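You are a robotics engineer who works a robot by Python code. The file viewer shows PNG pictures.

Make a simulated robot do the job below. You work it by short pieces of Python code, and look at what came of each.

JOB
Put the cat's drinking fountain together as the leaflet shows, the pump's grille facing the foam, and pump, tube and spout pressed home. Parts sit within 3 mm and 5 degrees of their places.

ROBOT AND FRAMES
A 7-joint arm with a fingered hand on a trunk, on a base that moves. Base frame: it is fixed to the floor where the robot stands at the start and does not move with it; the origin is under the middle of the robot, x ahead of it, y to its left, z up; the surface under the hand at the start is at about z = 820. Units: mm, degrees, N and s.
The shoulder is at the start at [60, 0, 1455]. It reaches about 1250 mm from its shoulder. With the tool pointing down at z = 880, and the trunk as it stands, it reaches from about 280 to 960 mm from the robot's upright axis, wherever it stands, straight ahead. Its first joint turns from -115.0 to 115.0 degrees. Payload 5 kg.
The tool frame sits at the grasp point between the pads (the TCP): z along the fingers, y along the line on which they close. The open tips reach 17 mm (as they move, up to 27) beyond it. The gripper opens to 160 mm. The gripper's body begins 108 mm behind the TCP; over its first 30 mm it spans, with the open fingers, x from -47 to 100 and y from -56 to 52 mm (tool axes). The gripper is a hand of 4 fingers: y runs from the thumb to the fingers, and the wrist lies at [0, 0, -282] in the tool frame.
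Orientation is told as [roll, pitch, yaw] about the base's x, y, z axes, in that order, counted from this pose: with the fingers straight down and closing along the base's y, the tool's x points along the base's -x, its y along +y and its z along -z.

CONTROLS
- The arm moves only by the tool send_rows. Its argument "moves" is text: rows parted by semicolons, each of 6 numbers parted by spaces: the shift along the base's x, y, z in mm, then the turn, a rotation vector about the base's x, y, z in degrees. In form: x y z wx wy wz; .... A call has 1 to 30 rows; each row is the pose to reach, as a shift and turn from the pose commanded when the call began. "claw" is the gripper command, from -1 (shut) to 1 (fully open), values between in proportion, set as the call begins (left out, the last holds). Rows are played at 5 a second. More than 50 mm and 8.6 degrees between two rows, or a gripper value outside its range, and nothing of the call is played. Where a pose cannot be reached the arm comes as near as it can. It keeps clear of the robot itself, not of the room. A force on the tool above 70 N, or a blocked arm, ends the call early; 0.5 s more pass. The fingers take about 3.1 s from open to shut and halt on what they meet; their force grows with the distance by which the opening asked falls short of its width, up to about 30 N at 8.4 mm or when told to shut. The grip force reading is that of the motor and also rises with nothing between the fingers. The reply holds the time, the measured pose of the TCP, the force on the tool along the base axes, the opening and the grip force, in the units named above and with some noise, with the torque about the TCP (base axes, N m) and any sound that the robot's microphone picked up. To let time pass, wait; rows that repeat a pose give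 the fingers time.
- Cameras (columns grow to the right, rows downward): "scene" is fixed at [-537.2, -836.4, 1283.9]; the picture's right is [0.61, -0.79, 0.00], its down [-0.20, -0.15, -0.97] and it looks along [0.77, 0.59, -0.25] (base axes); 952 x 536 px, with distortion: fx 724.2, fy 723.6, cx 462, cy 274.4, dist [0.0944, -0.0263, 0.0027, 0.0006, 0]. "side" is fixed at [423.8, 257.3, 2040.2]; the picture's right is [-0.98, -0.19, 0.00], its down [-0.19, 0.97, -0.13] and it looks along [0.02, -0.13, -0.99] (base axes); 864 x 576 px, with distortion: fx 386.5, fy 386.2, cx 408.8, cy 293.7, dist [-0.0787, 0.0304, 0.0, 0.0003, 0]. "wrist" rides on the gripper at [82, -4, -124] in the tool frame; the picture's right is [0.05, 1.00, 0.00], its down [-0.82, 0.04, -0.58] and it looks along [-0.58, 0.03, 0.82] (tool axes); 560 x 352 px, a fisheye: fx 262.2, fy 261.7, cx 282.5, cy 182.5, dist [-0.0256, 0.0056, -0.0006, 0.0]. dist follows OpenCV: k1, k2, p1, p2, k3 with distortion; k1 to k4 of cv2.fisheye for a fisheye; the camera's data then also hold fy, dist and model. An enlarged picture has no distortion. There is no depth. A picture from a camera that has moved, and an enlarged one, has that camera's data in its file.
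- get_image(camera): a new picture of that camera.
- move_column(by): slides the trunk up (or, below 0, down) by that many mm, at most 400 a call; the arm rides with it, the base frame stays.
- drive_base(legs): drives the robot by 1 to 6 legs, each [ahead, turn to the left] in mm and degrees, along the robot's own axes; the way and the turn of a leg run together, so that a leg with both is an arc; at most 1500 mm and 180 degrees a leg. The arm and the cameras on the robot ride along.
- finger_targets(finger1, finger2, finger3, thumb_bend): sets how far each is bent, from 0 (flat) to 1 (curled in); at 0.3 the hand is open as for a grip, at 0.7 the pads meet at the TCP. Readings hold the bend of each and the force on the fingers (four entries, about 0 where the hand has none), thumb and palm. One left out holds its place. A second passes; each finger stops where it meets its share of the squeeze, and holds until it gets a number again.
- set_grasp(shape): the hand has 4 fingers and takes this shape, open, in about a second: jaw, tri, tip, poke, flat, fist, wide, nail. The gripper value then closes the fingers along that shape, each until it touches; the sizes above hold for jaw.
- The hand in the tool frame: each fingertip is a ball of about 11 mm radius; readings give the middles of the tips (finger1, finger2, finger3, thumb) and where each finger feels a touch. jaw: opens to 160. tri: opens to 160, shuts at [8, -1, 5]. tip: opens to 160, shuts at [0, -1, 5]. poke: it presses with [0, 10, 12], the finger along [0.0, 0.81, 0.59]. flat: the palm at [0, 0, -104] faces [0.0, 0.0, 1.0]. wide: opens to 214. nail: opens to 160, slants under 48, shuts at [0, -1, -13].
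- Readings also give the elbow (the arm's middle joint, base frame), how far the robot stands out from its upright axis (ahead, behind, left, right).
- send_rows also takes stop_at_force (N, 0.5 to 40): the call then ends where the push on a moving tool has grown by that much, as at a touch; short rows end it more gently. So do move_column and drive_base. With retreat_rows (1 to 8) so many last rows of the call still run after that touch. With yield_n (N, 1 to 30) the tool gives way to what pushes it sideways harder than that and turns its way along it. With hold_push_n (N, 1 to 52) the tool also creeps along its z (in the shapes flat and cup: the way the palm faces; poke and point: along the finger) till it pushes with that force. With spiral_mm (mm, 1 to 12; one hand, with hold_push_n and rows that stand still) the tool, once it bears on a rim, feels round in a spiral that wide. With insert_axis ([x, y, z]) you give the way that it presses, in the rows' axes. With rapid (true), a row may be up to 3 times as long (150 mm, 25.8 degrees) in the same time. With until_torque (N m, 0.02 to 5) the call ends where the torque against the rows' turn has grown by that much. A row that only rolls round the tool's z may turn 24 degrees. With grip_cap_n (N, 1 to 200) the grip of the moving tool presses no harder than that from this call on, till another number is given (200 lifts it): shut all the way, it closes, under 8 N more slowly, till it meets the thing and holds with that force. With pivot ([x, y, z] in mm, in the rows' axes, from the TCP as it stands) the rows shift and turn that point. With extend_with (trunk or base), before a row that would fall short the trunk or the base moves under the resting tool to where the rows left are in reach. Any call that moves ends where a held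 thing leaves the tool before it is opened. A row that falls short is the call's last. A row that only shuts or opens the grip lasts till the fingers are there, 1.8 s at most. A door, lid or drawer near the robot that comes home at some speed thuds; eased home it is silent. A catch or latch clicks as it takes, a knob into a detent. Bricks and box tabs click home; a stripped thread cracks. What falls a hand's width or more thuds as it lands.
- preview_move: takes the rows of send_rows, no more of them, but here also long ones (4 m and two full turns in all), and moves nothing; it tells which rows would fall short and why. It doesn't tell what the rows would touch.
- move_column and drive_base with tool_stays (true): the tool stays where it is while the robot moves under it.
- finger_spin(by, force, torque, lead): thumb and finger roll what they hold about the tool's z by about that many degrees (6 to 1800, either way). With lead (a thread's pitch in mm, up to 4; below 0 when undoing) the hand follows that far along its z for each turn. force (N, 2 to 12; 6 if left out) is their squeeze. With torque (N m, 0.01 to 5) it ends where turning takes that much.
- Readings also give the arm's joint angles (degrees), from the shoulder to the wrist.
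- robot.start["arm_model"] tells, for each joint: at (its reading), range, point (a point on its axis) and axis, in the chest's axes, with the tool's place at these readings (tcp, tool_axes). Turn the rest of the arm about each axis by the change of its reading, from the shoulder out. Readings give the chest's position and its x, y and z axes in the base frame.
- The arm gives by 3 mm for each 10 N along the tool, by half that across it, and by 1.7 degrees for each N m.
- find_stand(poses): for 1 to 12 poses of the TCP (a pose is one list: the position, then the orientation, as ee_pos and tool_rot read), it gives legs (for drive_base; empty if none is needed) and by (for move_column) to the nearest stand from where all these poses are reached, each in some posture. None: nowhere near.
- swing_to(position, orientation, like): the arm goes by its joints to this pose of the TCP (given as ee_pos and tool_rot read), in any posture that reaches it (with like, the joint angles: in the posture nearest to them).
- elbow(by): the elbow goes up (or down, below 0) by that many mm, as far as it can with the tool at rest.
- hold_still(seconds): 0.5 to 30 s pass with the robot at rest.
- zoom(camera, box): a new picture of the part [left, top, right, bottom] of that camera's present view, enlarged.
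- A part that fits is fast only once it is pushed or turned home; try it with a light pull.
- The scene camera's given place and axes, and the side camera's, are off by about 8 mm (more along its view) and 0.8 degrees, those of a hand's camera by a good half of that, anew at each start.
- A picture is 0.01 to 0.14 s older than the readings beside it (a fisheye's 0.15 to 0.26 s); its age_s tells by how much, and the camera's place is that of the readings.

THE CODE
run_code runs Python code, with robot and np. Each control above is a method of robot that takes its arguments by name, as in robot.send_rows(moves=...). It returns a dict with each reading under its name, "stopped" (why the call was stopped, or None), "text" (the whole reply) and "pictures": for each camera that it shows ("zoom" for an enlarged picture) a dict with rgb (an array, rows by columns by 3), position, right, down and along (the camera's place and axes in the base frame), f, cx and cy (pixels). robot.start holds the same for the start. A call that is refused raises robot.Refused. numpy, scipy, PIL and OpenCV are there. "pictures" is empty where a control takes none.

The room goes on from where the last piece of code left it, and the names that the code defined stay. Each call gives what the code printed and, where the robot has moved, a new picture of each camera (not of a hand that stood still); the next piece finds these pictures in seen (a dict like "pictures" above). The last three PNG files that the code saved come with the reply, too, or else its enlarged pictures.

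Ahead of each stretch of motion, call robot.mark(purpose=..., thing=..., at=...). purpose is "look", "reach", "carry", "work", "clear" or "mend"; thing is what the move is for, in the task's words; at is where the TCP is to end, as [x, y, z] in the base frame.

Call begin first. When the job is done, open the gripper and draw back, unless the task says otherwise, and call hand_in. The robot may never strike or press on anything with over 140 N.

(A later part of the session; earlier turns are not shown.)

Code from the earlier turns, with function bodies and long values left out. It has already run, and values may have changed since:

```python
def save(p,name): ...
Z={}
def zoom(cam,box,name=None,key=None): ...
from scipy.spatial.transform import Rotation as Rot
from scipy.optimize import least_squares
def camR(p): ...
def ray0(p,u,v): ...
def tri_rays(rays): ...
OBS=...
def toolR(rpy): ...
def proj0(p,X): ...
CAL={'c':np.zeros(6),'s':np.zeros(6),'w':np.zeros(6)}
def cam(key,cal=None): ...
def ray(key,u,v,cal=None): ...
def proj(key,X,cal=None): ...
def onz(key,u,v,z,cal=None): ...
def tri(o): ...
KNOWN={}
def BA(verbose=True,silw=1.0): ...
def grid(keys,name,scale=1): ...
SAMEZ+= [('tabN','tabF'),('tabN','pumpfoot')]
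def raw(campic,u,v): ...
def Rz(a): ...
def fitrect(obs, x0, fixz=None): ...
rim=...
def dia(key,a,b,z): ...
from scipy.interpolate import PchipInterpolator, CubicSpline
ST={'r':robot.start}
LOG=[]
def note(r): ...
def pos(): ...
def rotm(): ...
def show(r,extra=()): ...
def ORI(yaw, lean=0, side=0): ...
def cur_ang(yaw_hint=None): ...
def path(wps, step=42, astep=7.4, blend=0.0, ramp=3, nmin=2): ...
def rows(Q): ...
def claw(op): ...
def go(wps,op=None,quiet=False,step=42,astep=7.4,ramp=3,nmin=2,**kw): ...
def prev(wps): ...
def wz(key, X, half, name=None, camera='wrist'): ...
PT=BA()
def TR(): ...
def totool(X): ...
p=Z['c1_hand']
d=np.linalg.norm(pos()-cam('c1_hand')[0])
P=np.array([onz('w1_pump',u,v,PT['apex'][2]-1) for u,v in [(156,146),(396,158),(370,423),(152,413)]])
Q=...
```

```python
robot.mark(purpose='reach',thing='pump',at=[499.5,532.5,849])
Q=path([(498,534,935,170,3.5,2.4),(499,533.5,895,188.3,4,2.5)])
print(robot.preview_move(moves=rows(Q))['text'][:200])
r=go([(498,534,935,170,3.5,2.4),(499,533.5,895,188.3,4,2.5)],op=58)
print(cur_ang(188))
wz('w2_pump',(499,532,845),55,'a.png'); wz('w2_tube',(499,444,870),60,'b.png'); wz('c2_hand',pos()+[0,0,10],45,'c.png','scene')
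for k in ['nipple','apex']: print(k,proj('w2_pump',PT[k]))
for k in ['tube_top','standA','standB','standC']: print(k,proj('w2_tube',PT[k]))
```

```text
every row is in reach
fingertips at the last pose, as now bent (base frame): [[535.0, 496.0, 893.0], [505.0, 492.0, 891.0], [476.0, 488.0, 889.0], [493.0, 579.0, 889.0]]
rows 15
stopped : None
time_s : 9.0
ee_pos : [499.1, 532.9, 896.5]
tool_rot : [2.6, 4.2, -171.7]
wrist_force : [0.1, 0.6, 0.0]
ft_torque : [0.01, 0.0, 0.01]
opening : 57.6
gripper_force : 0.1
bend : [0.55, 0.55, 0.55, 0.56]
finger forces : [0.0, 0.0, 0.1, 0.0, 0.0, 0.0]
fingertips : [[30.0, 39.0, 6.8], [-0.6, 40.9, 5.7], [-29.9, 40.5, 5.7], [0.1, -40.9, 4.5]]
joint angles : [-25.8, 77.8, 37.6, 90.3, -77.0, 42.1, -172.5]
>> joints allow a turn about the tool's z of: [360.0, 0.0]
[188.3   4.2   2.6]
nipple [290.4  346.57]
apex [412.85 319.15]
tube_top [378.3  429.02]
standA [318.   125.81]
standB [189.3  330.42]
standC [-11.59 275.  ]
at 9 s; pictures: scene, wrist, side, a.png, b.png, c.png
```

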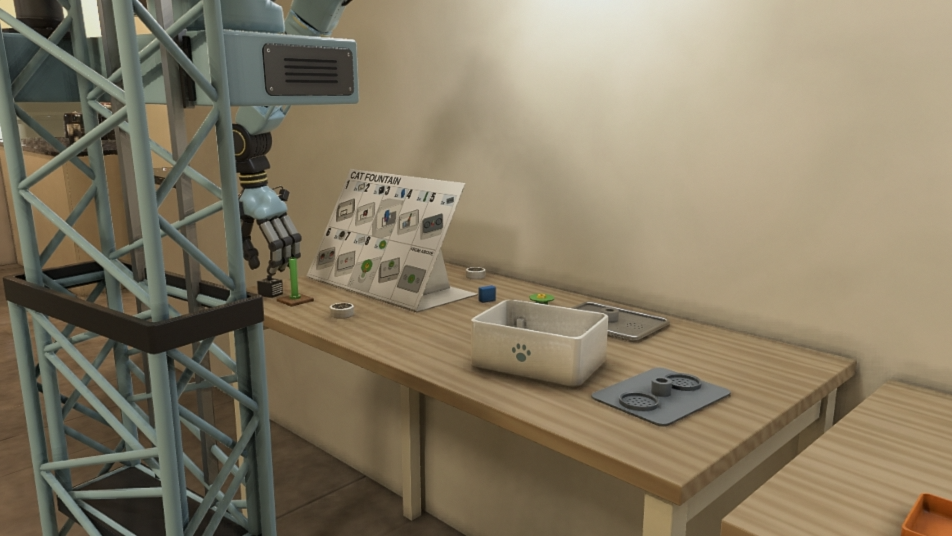

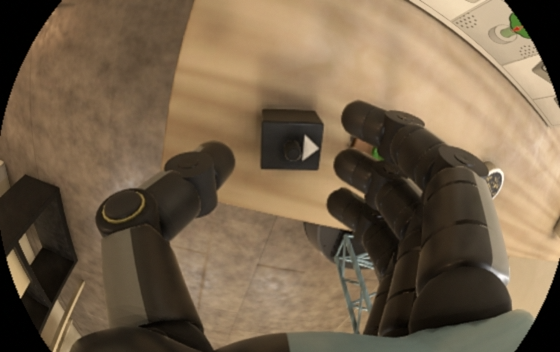

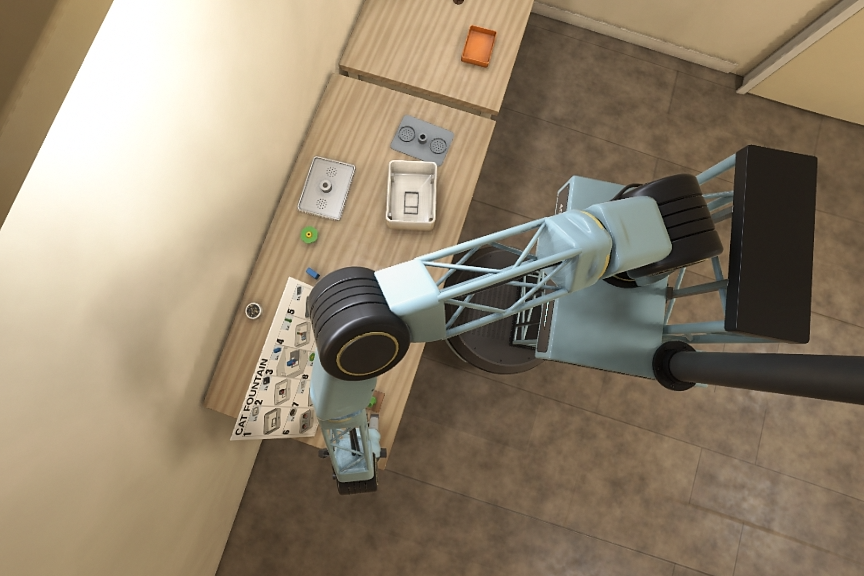

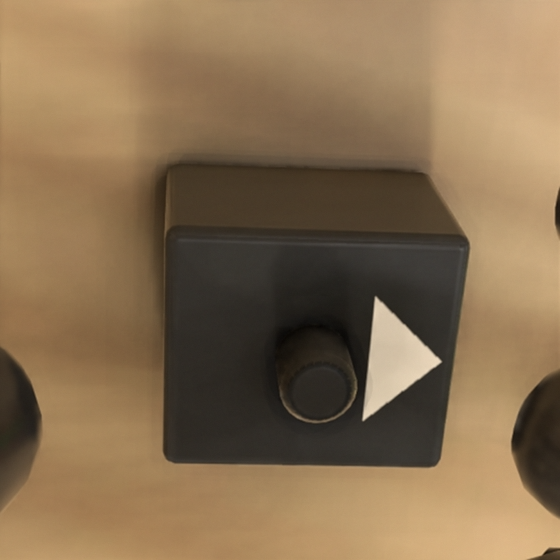

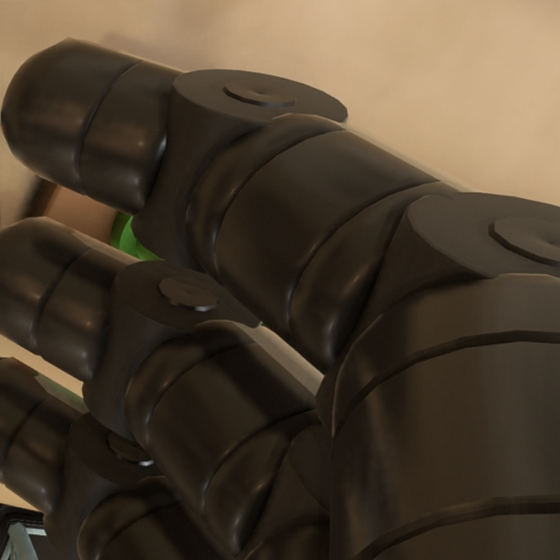

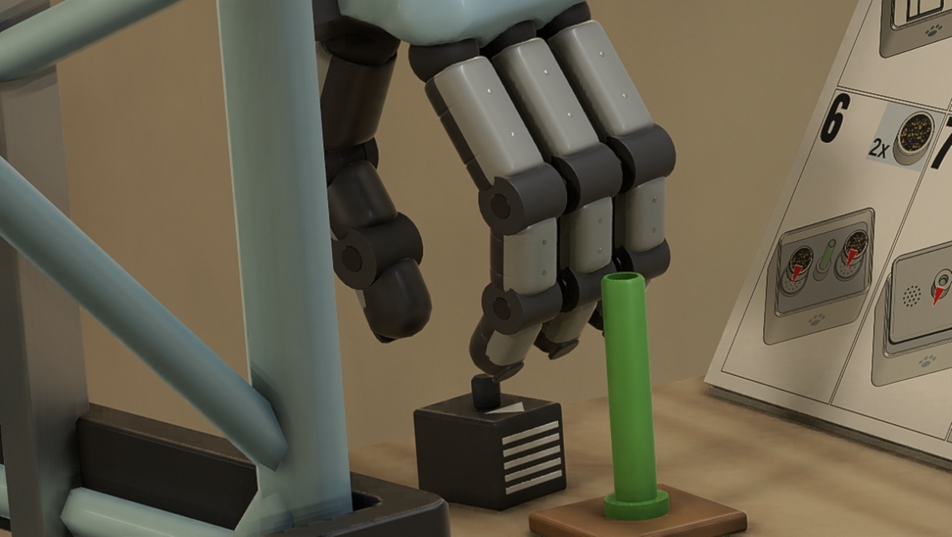

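```python
print([proj('c2_hand',pos()+TR()@np.array(t)) for t in ST['r']['fingertips']])
p=Z['w2_pump']; print(totool(p['position']), TR().T@camR(p)); p=Z['w1_pump']; R1=p['rot'].as_matrix()@np.diag([-1.,1,-1]); print((p['position']-p['ee'])@R1,R1.T@camR(p))
print(ST['r']['chest position'],ST['r']['robot x, y, heading'],ST['r']['chest axes'])
OBS['nipple'].append(('w2_pump',319,389)); OBS['apex'].append(('w2_pump',442,361))
OBS['triL']=[('w1_pump',209,238),('w2_pump',375,296),('s_pump',326,421),('c_pump',245,232)]
OBS['triR']=[('w1_pump',334,245),('w2_pump',363,421),('s_pump',385,424),('c_pump',205,243)]
print(tri([('w1_pump',269,316),('w2_pump',319,389)]),tri([('w1_pump',275.5,168),('w2_pump',442,361)]))
PT=BA()
```

```text
[array([607.77, 296.49]), array([557.12, 315.99]), array([503.2 , 337.46]), array([403.57, 297.79])]
[  82.21   -4.99 -123.16] [[ 0.05 -0.82 -0.58]
 [ 1.    0.04  0.03]
 [ 0.   -0.58  0.82]]
[  81.5    -5.65 -124.59] [[ 0.05 -0.81 -0.58]
 [ 1.    0.04  0.03]
 [ 0.   -0.58  0.82]]
[1.2, -0.8, 1452.6] [-1.6, 3.8, -0.0] [[1.0, 0.0001, -0.0003], [-0.0001, 1.0, -0.0002], [0.0003, 0.0002, 1.0]]
(array([499.32, 528.69, 876.43]), [0.46880384588326707, 0.46880384588328117]) (array([501.7 , 510.27, 865.41]), [0.7193201476326342, 0.7193201476326504])
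{'c': array([ 2.29, -9.32, 14.71, -0.11, -0.19,  0.24]), 's': array([-9.66, -1.36,  6.57,  0.2 ,  0.69,  0.18]), 'w': array([-2.86,  1.2 ,  0.23, -0.13,  0.09,  0.63])} r 11.276520744053204 cost 33.5089702611407
tray_boss [ 499.83 -426.41  846.72] [0.2 0.1 0.3]
tray_near [ 444.06 -414.75  826.12] [0.4 0.3 0.2]
tray_far [ 555.52 -437.85  826.1 ] [0.3 0.3 0.1]
lid_boss [ 780.03 -199.97  848.06] [0.1 0.3 0.5]
lid_hm [ 775.62 -256.9   828.03] [0.2 0.3 0.2]
lid_hp [ 783.75 -142.57  828.09] [0.2 0.2]
spout [796.2  -29.36 847.22] [0.1 0.1]
tube_top [498.89 440.22 920.44] [0.6 0.4 0.5]
nipple [498.82 527.38 868.29] [0.3 0.2 0.2 0.2]
apex [501.24 508.35 856.9 ] [0.4 0.5 0.3 0.4]
f1 [490.14 279.4  840.49] [0.2 0.2]
f2 [916.75 241.21 840.54] [0.1 0.1]
foam [757.66  90.79 854.11] [0.2 0.2]
standA [523.41 406.45 827.96] [0.2 0.2]
standB [465.83 414.85 827.99] [1.4 0.5 1.3]
frameB [ 477.77 -237.9   832.41] [0.8 0.8]
tabN [ 264.59 -549.99  820.38] [0.4 0.4]
tabF [ 857.85 -625.96  820.33] [0.2 0.2]
pumpfoot [483.27 503.76 820.52] [0.3 0.3]
standC [473.   473.42 827.5 ] [0.4 0.7 0.3]
standD [531.97 466.74 820.19] [0.1 0.1]
triL [509.71 520.44 856.49] [0.4 0.6 0.3 0.3]
triR [489.96 517.62 857.12] [0.3 0.4 0.1 0.4]
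c_hand [9.4, 9.5, 9.9]
c_hand [9.6, 11.0]
c_hand [9.3, 11.4]
c_hand [12.7, 12.0, 12.5]
w0_fing [9.9, 11.8, 12.6, 13.1]
w0_fing [10.5, 12.2, 12.7]
w0_fing [9.8, 10.7, 11.3]
w0_thumb [12.3, 14.1, 15.7, 16.1]
s_tray [9.1, 11.2]
s_tray [8.6, 11.9]
s_tray [9.2, 11.0]
at 9 s; pictures: none, as the robot has not moved
```

```python
TA=np.array(robot.start['arm_model']['tool_axes'],float); print(TA)
U,_,Vt=np.linalg.svd(TA.T); R0t=U@Vt
M_=R0t.T@camR(robot.start['pictures']['wrist']); m_=np.array([82.3,-4.1,-124.0]); print(np.round(M_,4))
def tcp_from(p):
    Rt=camR(p)@M_.T; return np.array(p['position'],float)-Rt@m_, Rt
for k in ['w0','w1_pump','w2_pump']:
    t,Rt=tcp_from(Z[k]); print(k,t,Rot.from_matrix(Rt@np.diag([-1.,1,-1])).as_euler('ZYX',degrees=True))
t0,Rt0=tcp_from(Z['w0']); t2,Rt2=tcp_from(Z['w2_pump'])
T0=[t0+Rt0@np.array(t) for t in [(30,90.6,6.5),(0,90.6,6.5),(-30,90.6,6.5),(0,-92.6,4.2)]]
T2=[t2+Rt2@np.array(t) for t in [(30,40,6),(0,40,6),(-30,40,6),(0,-41.5,4.3)]]
SIL=[('c_hand',T0[0],0,[(165,420),(141,409),(194,402)]),('c_hand',T0[1],0,[(215,404),(241,390)]),('c_hand',T0[2],0,[(263,388),(286,374)]),
     ('c_hand',T0[3],2,[(768,484),(731,465),(744,478)]),
     ('w0_fing',T0[0],0,[(152,185),(165,152),(200,130)]),('w0_fing',T0[1],0,[(95,325),(110,297),(145,283)]),('w0_fing',T0[2],0,[(49,450),(60,422),(90,407)]),
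     ('w0_thumb',T0[3],2,[(441,250),(425,210),(390,180)]),
     ('s_tray',T0[0],0,[(622,272),(681,280)]),('s_tray',T0[1],0,[(534,255),(594,262)]),('s_tray',T0[2],0,[(446,238),(505,245)]),
     ('c2_hand',T2[3],2,[(432,308),(422,330),(400,338),(374,328)]),('c2_hand',T2[2],0,[(470,348),(478,367)]),
     ('w2_pump',T2[3],2,[(42,420),(25,368),(30,465)]),('w2_pump',T2[1],0,[(511,442),(530,387),(525,488)]),
     ('w2_tube',T2[0],0,[(2,115),(25,62),(20,163)])]
del OBS['frameB']
def BA(verbose=True,silw=1.0):
    names=list(OBS); X0=[tri(OBS[k])[0] for k in names]
    x0=np.r_[CAL['c'],CAL['s'],CAL['w'],11.,np.ravel(X0)]
    RR={k:camR(p) for k,p in Z.items()}
    def f(x):
        r=x[18]; P=dict(zip(names,x[19:].reshape(-1,3)))
        D={k:(x[i:i+3],Rot.from_rotvec(np.radians(x[i+3:i+6])).as_matrix()) for k,i in (('c',0),('s',6),('w',12))}
        def ry(key,u,v):
            p=Z[key];R=RR[key];dp,dR=D[key[0]]; d=R@(dR@np.array([(u-p['cx'])/p['f'],(v-p['cy'])/p['f'],1.])); return p['position']+R@dp,d/np.sqrt(d@d)
        def perp(X,o,d): w=X-o; return w-d*(w@d)
        res=[x[:6]/[6,6,10,.6,.6,.6],x[6:12]/[6,6,10,.6,.6,.6],x[12:18]/[4,4,5,.35,.35,.35],[(r-11.)/.5]]
        for k in names:
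            for a in OBS[k]: res.append(perp(P[k],*ry(*a))/(0.4 if a[0][0]=='w' else 0.6))
        for key,c,dr,pts in SIL:
            for u,v in pts: res.append([silw*(np.linalg.norm(perp(c,*ry(key,u,v)))-r-dr)/1.5])
        for a,b in SAMEZ: res.append([(P[a][2]-P[b][2])/0.3])
        for k,(idx,val,sd) in KNOWN.items(): res.append((P[k][idx]-val)/sd)
        return np.concatenate([np.atleast_1d(q) for q in res])
    s=least_squares(f,x0,loss='soft_l1'); x=s.x
    CAL.update({'c':x[:6],'s':x[6:12],'w':x[12:18]})
    PT=dict(zip(names,x[19:].reshape(-1,3)))
    print(CAL,'r',x[18],'cost',s.cost)
    if verbose:
        for k in names: print(k,PT[k],np.round(tri(OBS[k])[1],1))
        for key,c,dr,pts in SIL: print(key,[round(float(np.linalg.norm(np.cross(c-ray(key,u,v)[0],ray(key,u,v)[1])))-dr,1) for u,v in pts])
    return PT
PT=BA()
```

```text
[[-1. -0. -0.]
 [-0.  1.  0.]
 [ 0.  0. -1.]]
[[ 0.05 -0.81 -0.58]
 [ 1.    0.04  0.03]
 [ 0.   -0.58  0.82]]
w0 [ 437.67 -402.43 1071.85] [ 0.01 -0.03  0.02]
w1_pump [495.72 537.43 965.72] [98.61 -0.22  0.01]
w2_pump [499.23 533.76 895.46] [-171.69    4.32    2.6 ]
{'c': array([-0.44, -9.67, 16.8 , -0.12, -0.13,  0.23]), 's': array([-9.47, -1.45,  8.51,  0.19,  0.72,  0.22]), 'w': array([-2.92,  2.58, -1.  ,  0.17,  0.24,  0.78])} r 10.701936146241229 cost 26.90877657086625
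tray_boss [ 498.42 -425.16  847.34] [0.1 0.1 0.2]
tray_near [ 442.75 -413.43  826.78] [0.3 0.2 0.1]
tray_far [ 553.97 -436.67  826.77] [0.2 0.3 0.2]
lid_boss [ 778.34 -199.41  848.7 ] [0.1 0.3 0.4]
lid_hm [ 773.53 -256.21  828.75] [0.2 0.4 0.3]
lid_hp [ 781.96 -141.73  828.88] [0.2 0.2]
spout [794.52 -29.18 847.76] [0.2 0.2]
tube_top [498.11 439.36 920.7 ] [0.6 0.5 0.6]
nipple [498.3  526.83 868.41] [0.4 0.2 0.3 0.1]
apex [500.77 507.58 857.12] [0.3 0.6 0.1 0.4]
f1 [489.34 279.14 840.9 ] [0.1 0.1]
f2 [915.05 240.69 840.95] [0.1 0.1]
foam [756.16  90.73 854.59] [0.1 0.1]
standA [522.66 405.92 828.3 ] [0.2 0.2]
standB [465.16 414.07 828.34] [1.  0.3 0.9]
tabN [ 263.63 -548.22  820.97] [0.5 0.5]
tabF [ 855.64 -624.54  820.94] [0.1 0.1]
pumpfoot [482.64 502.99 821.07] [0.3 0.3]
standC [472.24 472.48 827.93] [0.3 0.6 0.3]
standD [531.08 465.54 823.5 ] [0. 0.]
triL [509.2  519.76 856.78] [0.4 0.4 0.2 0.2]
triR [489.38 516.99 857.34] [0.4 0.2 0.  0.4]
c_hand [10.1, 9.8, 10.3]
c_hand [10.3, 11.4]
c_hand [10.5, 11.8]
c_hand [10.5, 10.8, 10.9]
w0_fing [10.5, 11.8, 12.1]
w0_fing [10.8, 11.6, 11.3]
w0_fing [10.7, 10.8, 10.5]
w0_thumb [9.6, 11.0, 12.5]
s_tray [8.9, 11.3]
s_tray [9.1, 11.3]
s_tray [9.4, 10.7]
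c2_hand [11.9, 11.0, 9.6, 9.1]
c2_hand [9.6, 9.2]
w2_pump [9.8, 11.0, 8.5]
w2_pump [11.2, 12.1, 10.4]
w2_tube [10.8, 12.2, 9.6]
at 9 s; pictures: none, as the robot has not moved
```

```python
def note(r):
    if 'ee_pos' in r:
        ST['r']=r; LOG.append(r)
        p=r['pictures'].get('wrist') or robot.get_image(camera='wrist')['pictures']['wrist']
        t,Rt=tcp_from(p); ST['t']=t; ST['R']=Rot.from_matrix(Rt@np.diag([-1.,1,-1])); r['tcp_cam']=t
    return r
def pos(): return ST['t'].copy()
def rotm(): return ST['R']
note(ST['r'])
_show=show
def show(r,extra=()):
    _show(r,extra); print('cam tcp',pos(),cur_ang())
r=go([(498.6,528.6,882,188.3,4,2.5),(498.4,528.2,855,188.3,4,2.5)],step=14,ramp=1,stop_at_force=4)
wz('w3_pump',(499,527,850),55,'a.png'); wz('c3_hand',pos()+[0,-20,20],40,'c.png','scene')
for k in ['nipple','apex']: print(k,proj('w3_pump',PT[k]))
```

```text
Traceback (most recent call last):
  File "code22", line 14, in <module>
    r=go([(498.6,528.6,882,188.3,4,2.5),(498.4,528.2,855,188.3,4,2.5)],step=14,ramp=1,stop_at_force=4)
  File "code13", line 48, in go
    Q=path(wps,step=step,astep=astep,ramp=ramp,nmin=nmin); assert len(Q)<=30,len(Q)
                                                                  ^^^^^^^^^^
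AssertionError: 51
at 9 s; pictures: none, as the robot has not moved
```

```python
def path(wps,step=42,astep=7.4,ramp=3,nmin=2):
    W=[np.r_[pos(),cur_ang(wps[0][3])]]+[np.array(list(w)+[0]*(6-len(w)),float) for w in wps]; W=np.array(W)
    c=np.maximum(np.linalg.norm(np.diff(W[:,:3],axis=0),axis=1)/step,np.linalg.norm(np.diff(W[:,3:],axis=0),axis=1)/astep)+1e-3
    t=np.r_[0,np.cumsum(c)]
    sp=PchipInterpolator(t,W,axis=0)
    tt=np.linspace(0,t[-1],2000); Q=sp(tt)
    ds=np.maximum(np.linalg.norm(np.diff(Q[:,:3],axis=0),axis=1)/step,np.linalg.norm(np.diff(Q[:,3:],axis=0),axis=1)/astep)+1e-9
    S=np.r_[0,np.cumsum(ds)]; L=S[-1]
    n=max(nmin,int(np.ceil(L)))
    while True:
        v=np.array([min(1,(i+1)/(ramp+0.0),(n-i)/(ramp+0.5)) for i in range(n)])
        if v.sum()>=L: break
        n+=1
    s=np.cumsum(v)/v.sum()*L
    return sp(np.interp(s,S,tt))
r=go([(498.6,528.6,882,188.3,4.3,2.5),(498.4,528.2,855,188.3,4.3,2.5)],step=14,ramp=1,stop_at_force=4)
wz('w3_pump',(499,527,850),55,'a.png'); wz('c3_hand',pos()+[0,-20,20],40,'c.png','scene')
for k in ['nipple','apex']: print(k,proj('w3_pump',PT[k]))
```

```text
rows 4
stopped : None
time_s : 11.2
ee_pos : [497.7, 528.6, 854.0]
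tool_rot : [2.6, 4.2, -171.8]
wrist_force : [0.7, 0.7, -0.6]
ft_torque : [0.03, 0.01, 0.0]
opening : 57.6
gripper_force : 0.1
bend : [0.55, 0.55, 0.55, 0.56]
finger forces : [0.1, 0.0, 0.0, 0.1, 0.0, 0.0]
fingertips : [[30.0, 39.0, 6.8], [-0.6, 40.9, 5.7], [-29.9, 40.5, 5.7], [0.1, -40.9, 4.5]]
joint angles : [-26.5, 81.7, 36.2, 87.8, -79.7, 40.6, -171.2]
>> joints allow a turn about the tool's z of: [360.0, 0.0]
cam tcp [495.79 528.86 855.44] [-171.76    4.27    2.64]
nipple [295.92 369.39]
apex [451.69 323.6 ]
at 11 s; pictures: scene, wrist, side, a.png, c.png
```

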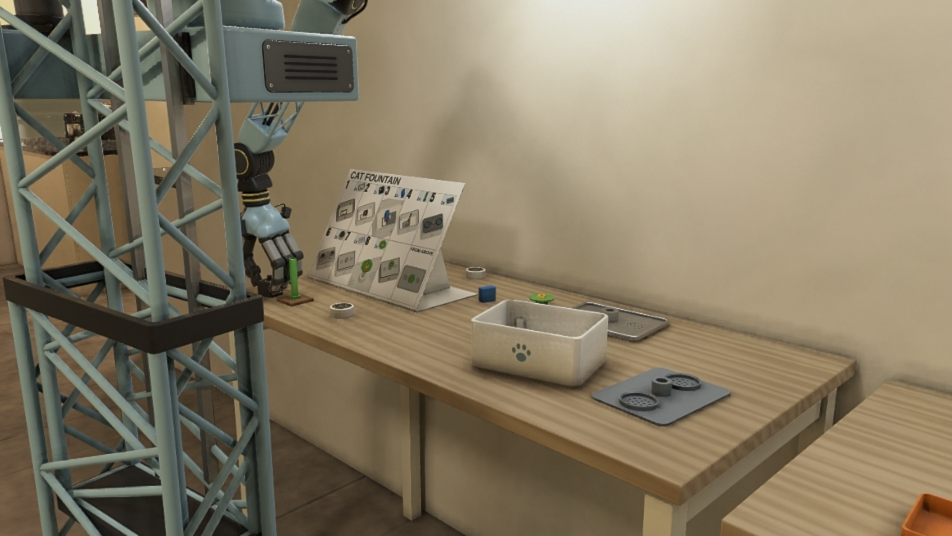

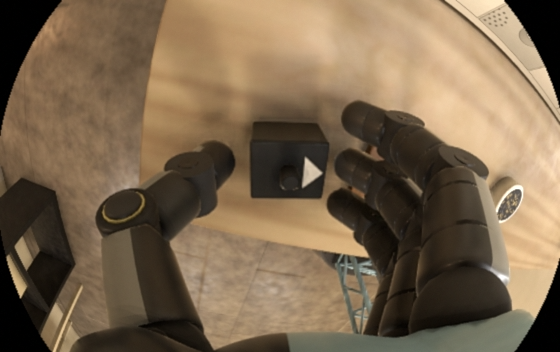

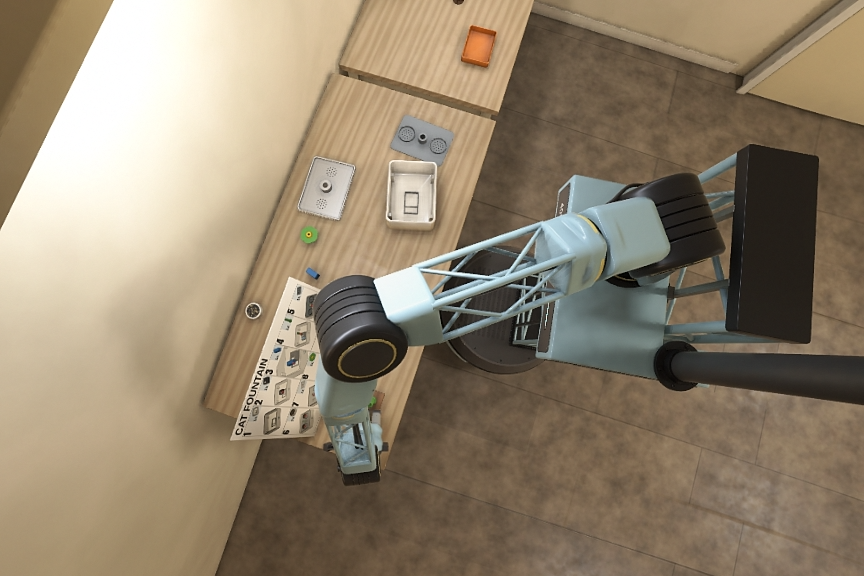

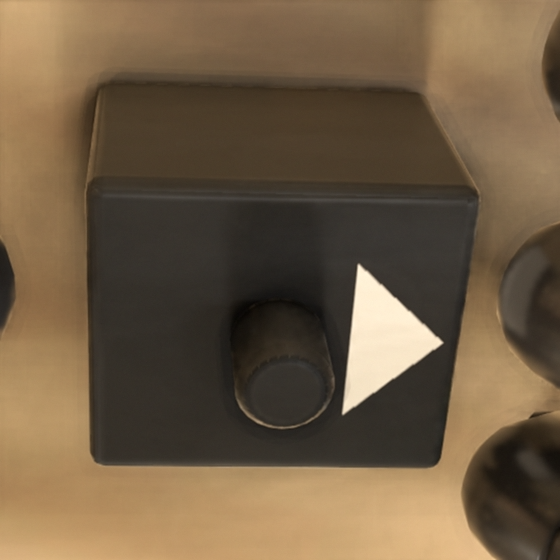

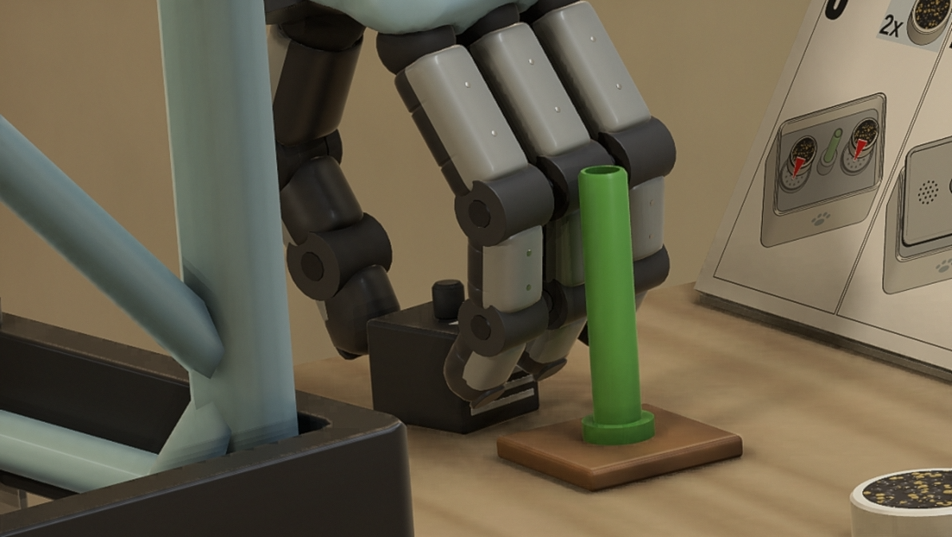

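```python
c0=np.array([438.1,-403.3,1072.0])
def fixcam(keys,t):
    for k in keys:
        p=Z[k]; Rt=camR(p)@M_.T; p['position']=np.array(t)+Rt@m_; p['t']=np.array(t,float); p['Rt']=Rt
fixcam(['w0','w0_tray','w0_basin','w0_lid','w0_thumb','w0_fing'],c0)
fixcam(['w1_pump','w1_tube','w1_thumb','w1_fing'],c0+[56.3,940.2,-106.5])
fixcam(['w2_pump','w2_tube'],c0+[60.8,937.3,-176.6]); t3=c0+[59.97,931.74,-217.06]; fixcam(['w3_pump'],t3)
ST['t']=t3; ST['var']=0.15; ST['cmd']=t3.copy()
d0=c0-t0; d2=Z['w2_pump']['t']-t2
SIL=[(k,c+(d2 if '2' in k else d0),dr,p) for k,c,dr,p in SIL]
OBS['nipple'].append(('w3_pump',286,391)); OBS['apex'].append(('w3_pump',443,343)); OBS['triL'].append(('w3_pump',358.5,264)); OBS['triR'].append(('w3_pump',342,415.5))
PT=BA()
def note(r,delta=None,q=0.08):
    if 'ee_pos' not in r: return r
    ST['r']=r; LOG.append(r)
    p=r['pictures'].get('wrist') or robot.get_image(camera='wrist')['pictures']['wrist']
    t,Rt=tcp_from(p); ST['R']=Rot.from_matrix(Rt@np.diag([-1.,1,-1])); r['tcp_cam']=t
    F=np.array(r['wrist_force'],float); F=F*(np.abs(F)>2); defl=F*[0.15,0.15,0.3]
    m=(t+np.array(r['ee_pos']))/2-defl
    if delta is None or r['stopped']: ST['cmd']=m; ST['var']=0.35
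    else:
        pr=ST['cmd']+delta; v=ST['var']+q
        if np.abs(m-pr).max()>2.5: v+=4; print('innovation',m-pr)
        K=v/(v+0.35); ST['cmd']=pr+K*(m-pr); ST['var']=v*(1-K)
    ST['t']=ST['cmd']+defl
    return r
def pos(): return ST['cmd'].copy()
def send(Q,op=None,quiet=False,**kw):
    Q=np.array([list(w)+[0]*(6-len(w)) for w in Q],float)
    if op is not None: kw['claw']=claw(op)
    d=Q[-1,:3]-pos(); r=robot.send_rows(moves=rows(Q),**kw)
    note(r,None if ('hold_push_n' in kw or 'yield_n' in kw) else d,q=0.02+0.3*min(1,np.linalg.norm(d)/400))
    if not quiet: print('rows',len(Q)); show(r)
    return r
def go(wps,op=None,quiet=False,step=42,astep=7.4,ramp=3,nmin=2,**kw):
    Q=path(wps,step=step,astep=astep,ramp=ramp,nmin=nmin); assert len(Q)<=30,len(Q)
    return send(Q,op,quiet,**kw)
def grip(op,n=1,**kw):
    r=robot.send_rows(moves='; '.join(['0 0 0 0 0 0']*n),claw=claw(op),**kw); note(r,np.zeros(3),q=0.01); show(r); return r
def show(r,extra=()):
    _show(r,extra); print('fused',ST['t'],'cam',r.get('tcp_cam'),cur_ang())
_wz=wz
def wz(key,X,half,name=None,camera='wrist'):
    q=_wz(key,X,half,name,camera)
    if camera=='wrist': fixcam([key],ST['t'])
    return q
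def totool(X): return (np.array(X)-ST['t'])@TR()
print(totool(PT['nipple']))
```

```text
{'c': array([ 1.8 , -9.91, 14.33, -0.15, -0.21,  0.19]), 's': array([-7.29, -1.46,  7.66,  0.21,  0.63,  0.1 ]), 'w': array([-3.17,  3.14, -0.79,  0.2 ,  0.27,  0.67])} r 10.712293758860227 cost 23.733947637408026
tray_boss [ 499.52 -426.23  846.92] [0.1 0.1 0.2]
tray_near [ 443.74 -414.58  826.3 ] [0.3 0.2 0.1]
tray_far [ 555.19 -437.67  826.29] [0.2 0.3 0.2]
lid_boss [ 779.31 -199.69  848.23] [0.1 0.3 0.4]
lid_hm [ 774.66 -256.57  828.23] [0.2 0.4 0.3]
lid_hp [ 782.83 -141.94  828.35] [0.3 0.3]
spout [795.15 -29.19 847.24] [0.2 0.2]
tube_top [497.06 439.31 920.27] [0.7 0.5 0.6]
nipple [497.15 526.99 867.8 ] [0.4 0.1 0.3 0.1 0.1]
apex [499.71 507.63 856.49] [0.3 0.6 0.  0.3 0.2]
f1 [488.75 278.94 840.3 ] [0.1 0.1]
f2 [915.38 241.33 840.34] [0. 0.]
foam [756.44  90.82 854.06] [0.1 0.1]
standA [521.85 405.92 827.71] [0.2 0.2]
standB [464.16 413.88 827.75] [0.9 0.3 0.9]
tabN [ 264.72 -549.8   820.41] [0.6 0.6]
tabF [ 857.85 -625.44  820.4 ] [0.1 0.1]
pumpfoot [481.55 502.99 820.5 ] [0.3 0.3]
standC [471.16 472.41 827.34] [0.3 0.6 0.3]
standD [530.09 465.55 823.46] [0. 0.]
triL [508.11 519.86 856.15] [0.4 0.2 0.2 0.2 0.2]
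triR [488.23 517.15 856.64] [0.4 0.1 0.1 0.4 0.2]
c_hand [10.2, 9.8, 10.5]
c_hand [10.4, 11.5]
c_hand [10.6, 11.9]
c_hand [10.5, 10.4, 10.7]
w0_fing [10.6, 11.8, 11.9]
w0_fing [10.9, 11.5, 11.0]
w0_fing [10.8, 10.8, 10.3]
w0_thumb [9.4, 10.5, 11.9]
s_tray [8.9, 11.3]
s_tray [9.1, 11.3]
s_tray [9.4, 10.7]
c2_hand [11.3, 11.0, 10.2, 10.0]
c2_hand [10.0, 10.0]
w2_pump [9.6, 10.5, 8.5]
w2_pump [11.4, 12.0, 10.8]
w2_tube [11.0, 12.0, 10.0]
[ -0.16   1.89 -12.83]
at 11 s; pictures: none, as the robot has not moved
```

```python
r=grip(33,n=2)
wz('w4_pump',(497,527,850),60,'a.png'); wz('c4_hand',pos()+[0,-20,20],40,'c.png','scene')
for k in ['nipple','apex']: print(k,proj('w4_pump',PT[k]))
```

```text
stopped : None
time_s : 12.7
ee_pos : [497.7, 529.1, 853.9]
tool_rot : [2.6, 4.2, -171.8]
wrist_force : [0.3, -0.1, 1.0]
ft_torque : [-0.01, 0.0, 0.01]
opening : 34.1
gripper_force : 9.8
bend : [0.65, 0.57, 0.64, 0.62]
finger forces : [0.1, 8.6, 2.0, 0.1, 8.9, 0.1]
fingertips : [[29.5, 21.3, 4.5], [-0.6, 35.9, 7.0], [-30.4, 22.9, 5.0], [-0.1, -25.8, 3.3]]
joint angles : [-26.6, 81.8, 36.2, 87.8, -79.7, 40.6, -171.2]
>> mean force: [-0.18, 0.06, 0.09]
>> touch: [-, [-0.3, 28.0, 6.0], [-20.8, 24.0, 3.8], [-0.5, -15.8, 4.4]]
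>> joints allow a turn about the tool's z of: [360.0, 0.0]
fused [497.66 528.68 854.84] cam [495.83 529.31 855.32] [-171.74    4.28    2.65]
nipple [282.69 370.59]
apex [424.78 327.74]
at 13 s; pictures: scene, wrist, side, a.png, c.png
```

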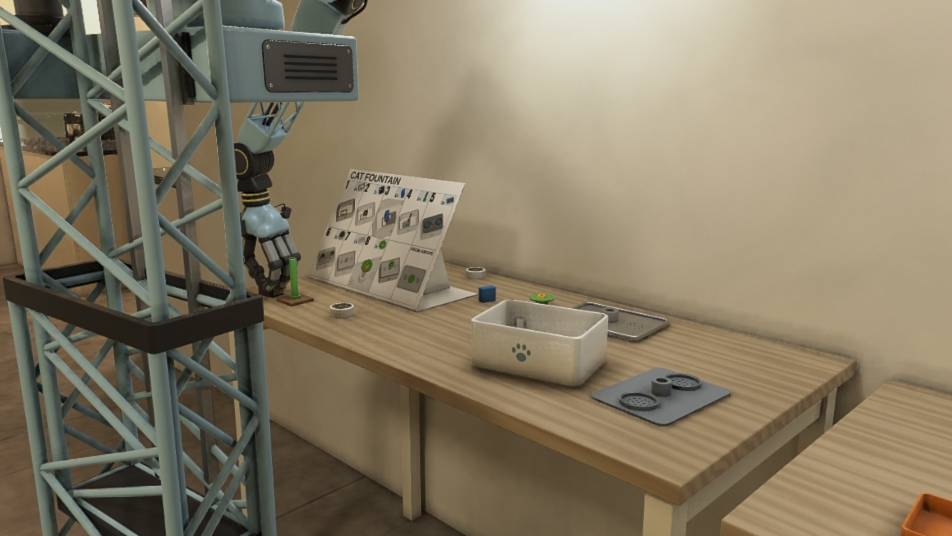

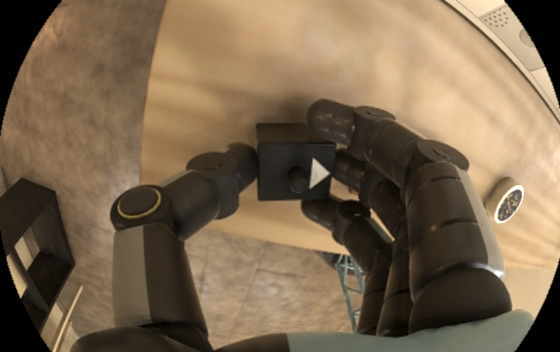

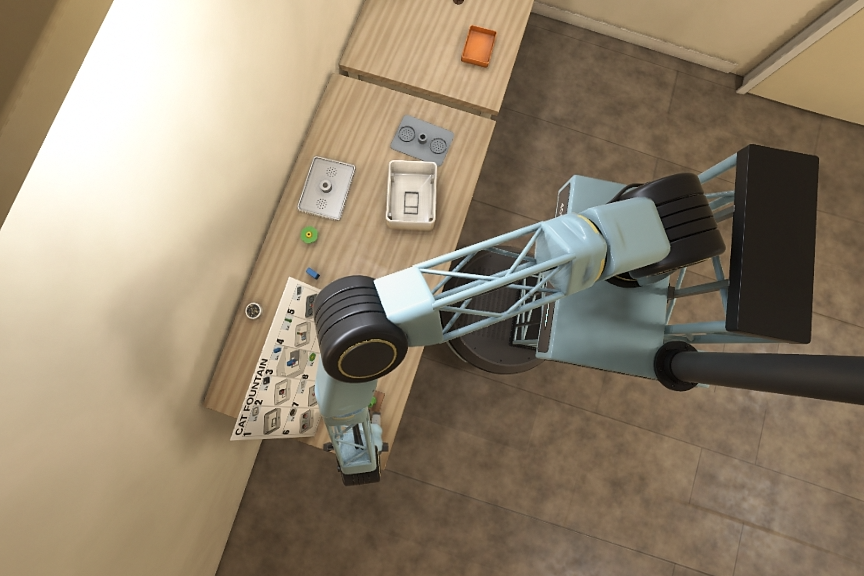

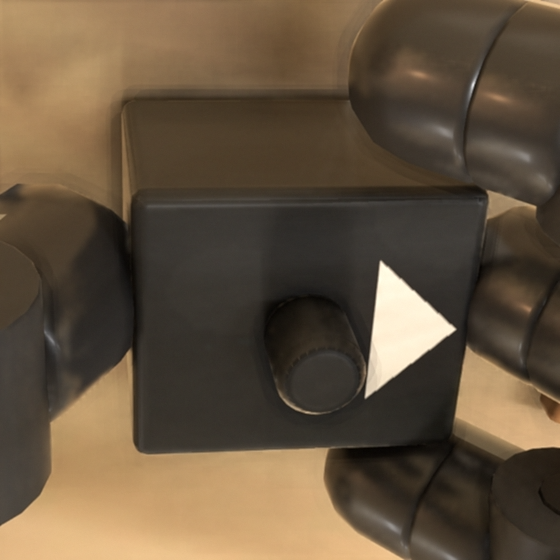

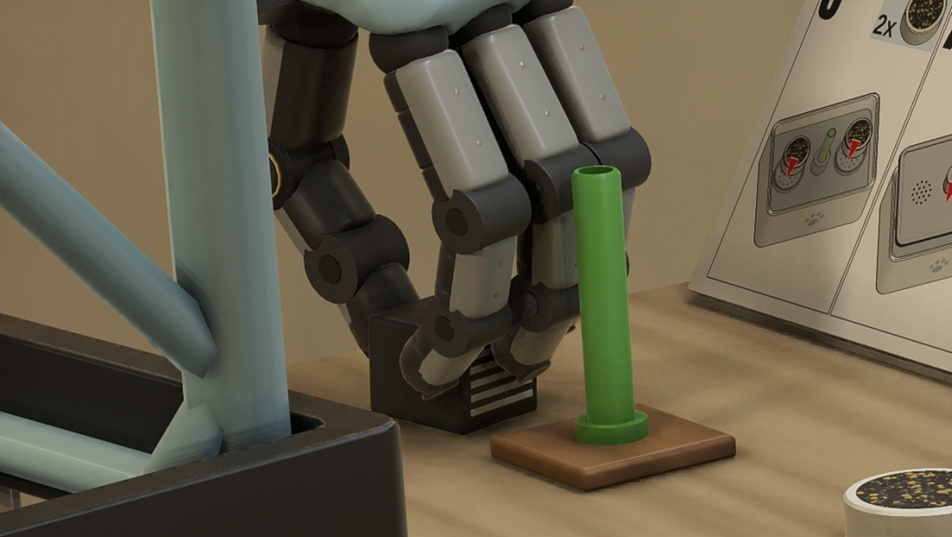

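```python
def quad(key,pts,z,pr=True):
    P=np.array([onz(key,u,v,z) for u,v in pts])
    if pr: print(key,P.mean(0),[round(float(np.linalg.norm(P[i]-P[(i+1)%4])),1) for i in range(4)],[round(float(np.degrees(np.arctan2(*(P[(i+1)%4]-P[i])[1::-1]))),1) for i in range(4)])
    return P
print(fitrect(rim,[500,-200,905,9,70,100]))
print(tri([('s_frame',518,166),('w0_fing',38,148)]),tri([('s_frame',329,157),('w0_fing',31,243)]))
quad('s_frame',[(329,157),(518,166),(505,456),(316,447)],834);quad('s_frame',[(341,185),(503,190),(496,379),(335,372)],824.5)
Q=path([(497.7,529,900,188.3,4.3,2.6),(497,500,985,172,4.3,2.6),(500,150,1010,95,4.3,2.6),(496,-180,975,20,4.3,2.6),(495,-213,925,8.6,4.3,2.6)],step=46,astep=8.2,ramp=2); print(len(Q)); print(Q[:7]); print(Q[-7:])
print(robot.preview_move(moves=rows(Q[:30]))['text'][:300])
```

```text
(array([ 496.78, -205.44,  906.04,    8.3 ,   74.99,  101.03]), array([ 0.41,  0.03,  0.77, -0.4 ,  0.35, -0.51,  1.38,  0.11, -0.51, -0.54,  0.56, -0.36, -0.38, -1.06, -1.82, -0.72]))
(array([ 477.  , -237.57,  833.63]), [0.7082970379077551, 0.708297037907794]) (array([ 522.19, -229.22,  839.13]), [0.07487082869175916, 0.07487082869168865])
s_frame [ 495.05 -198.7   834.  ] [45.4, 72.4, 45.1, 72.3] [-172.0, 98.0, 8.0, -81.8]
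s_frame [ 496.28 -208.48  824.5 ] [39.2, 47.6, 38.8, 47.1] [-171.0, 98.4, 8.2, -81.1]
25
[[497.69 528.96 877.5  188.29   4.29   2.62]
 [497.61 526.7  922.7  186.81   4.3    2.6 ]
 [497.22 514.72 964.15 179.53   4.3    2.6 ]
 [497.   498.68 985.42 171.44   4.3    2.6 ]
 [497.1  475.71 991.02 163.36   4.3    2.6 ]
 [497.36 446.42 995.77 155.28   4.3    2.6 ]
 [497.73 412.03 999.73 147.2    4.3    2.6 ]]
[[ 498.18  -59.2   998.8    50.21    4.3     2.6 ]
 [ 497.61  -94.81  993.91   42.12    4.3     2.6 ]
 [ 497.02 -128.35  987.98   34.04    4.3     2.6 ]
 [ 496.43 -159.24  980.94   25.96    4.3     2.6 ]
 [ 495.84 -186.81  970.54   17.88    4.3     2.6 ]
 [ 495.28 -204.78  941.16   11.64    4.3     2.6 ]
 [ 495.   -213.    925.      8.6     4.3     2.6 ]]
every row is in reach
fingertips at the last pose, as now bent (base frame): [[462.0, -196.0, 924.0], [490.0, -177.0, 919.0], [521.0, -185.0, 919.0], [499.0, -238.0, 921.0]]
at 13 s; pictures: scene, wrist, side
```

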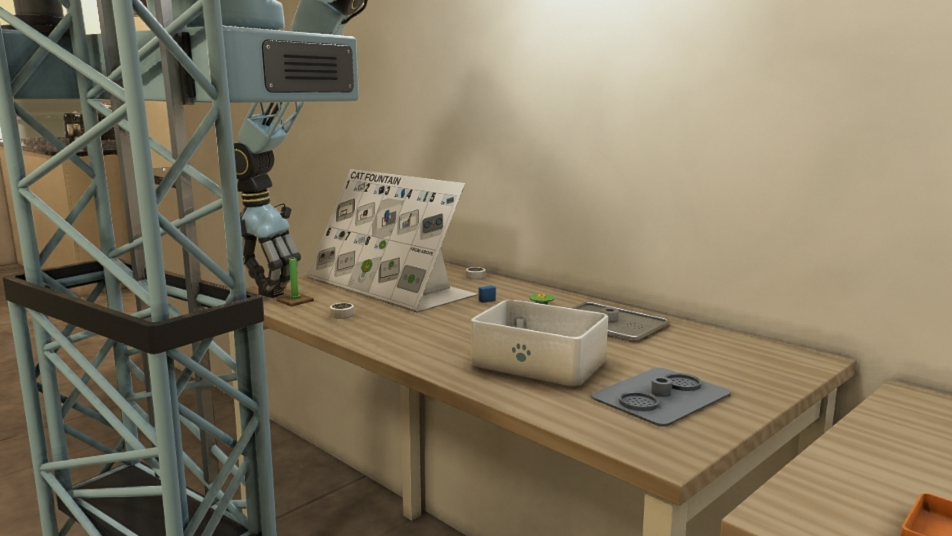

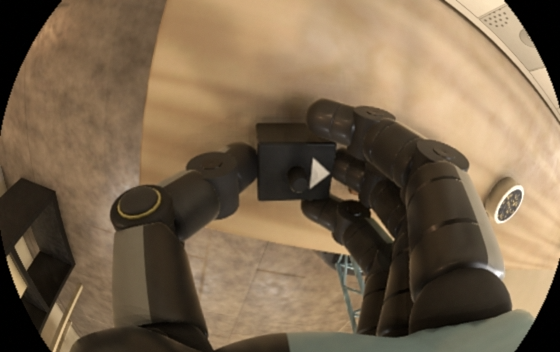

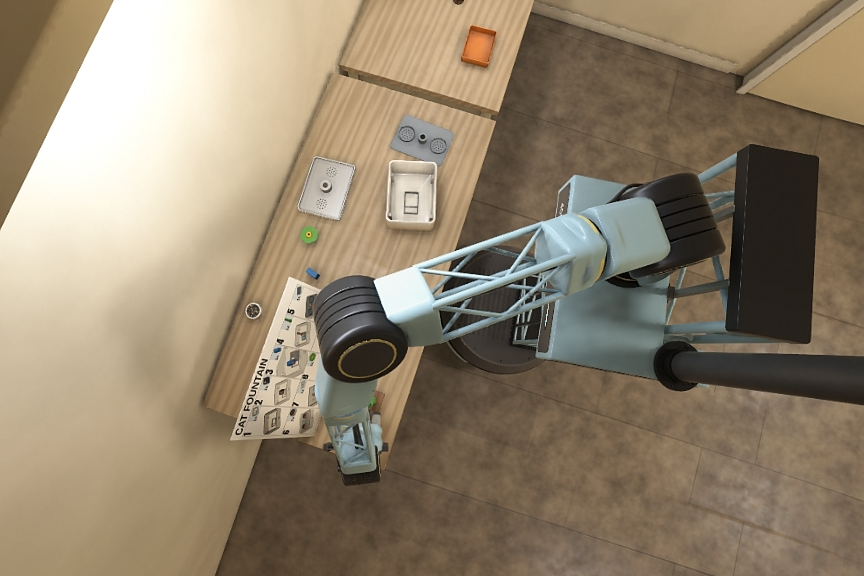

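```python
r=grip(0,n=1)
wz('w5_pump',(497,523,850),60,'a.png'); wz('c5_hand',pos()+[0,-20,20],40,'c.png','scene')
```

```text
stopped : None
time_s : 13.4
ee_pos : [497.7, 528.9, 853.8]
tool_rot : [2.6, 4.2, -171.8]
wrist_force : [-0.9, 0.6, 0.5]
ft_torque : [-0.02, 0.01, 0.0]
opening : 33.4
gripper_force : 21.0
bend : [0.67, 0.58, 0.65, 0.62]
finger forces : [0.0, 14.0, 2.1, 0.1, 15.5, 0.0]
fingertips : [[30.3, 17.9, 3.1], [-0.7, 34.5, 6.7], [-29.5, 21.9, 5.1], [-0.1, -25.8, 3.3]]
joint angles : [-26.6, 81.8, 36.2, 87.8, -79.7, 40.6, -171.2]
>> mean force: [-0.42, -0.04, 0.95]
>> touch: [-, [-0.2, 27.1, 5.4], [-21.5, 24.4, 4.0], [-0.4, -16.9, 4.8]]
>> joints allow a turn about the tool's z of: [360.0, 0.0]
fused [497.43 528.78 854.75] cam [495.83 529.27 855.23] [-171.75    4.28    2.67]
at 13 s; pictures: scene, wrist, side, a.png, c.png
```

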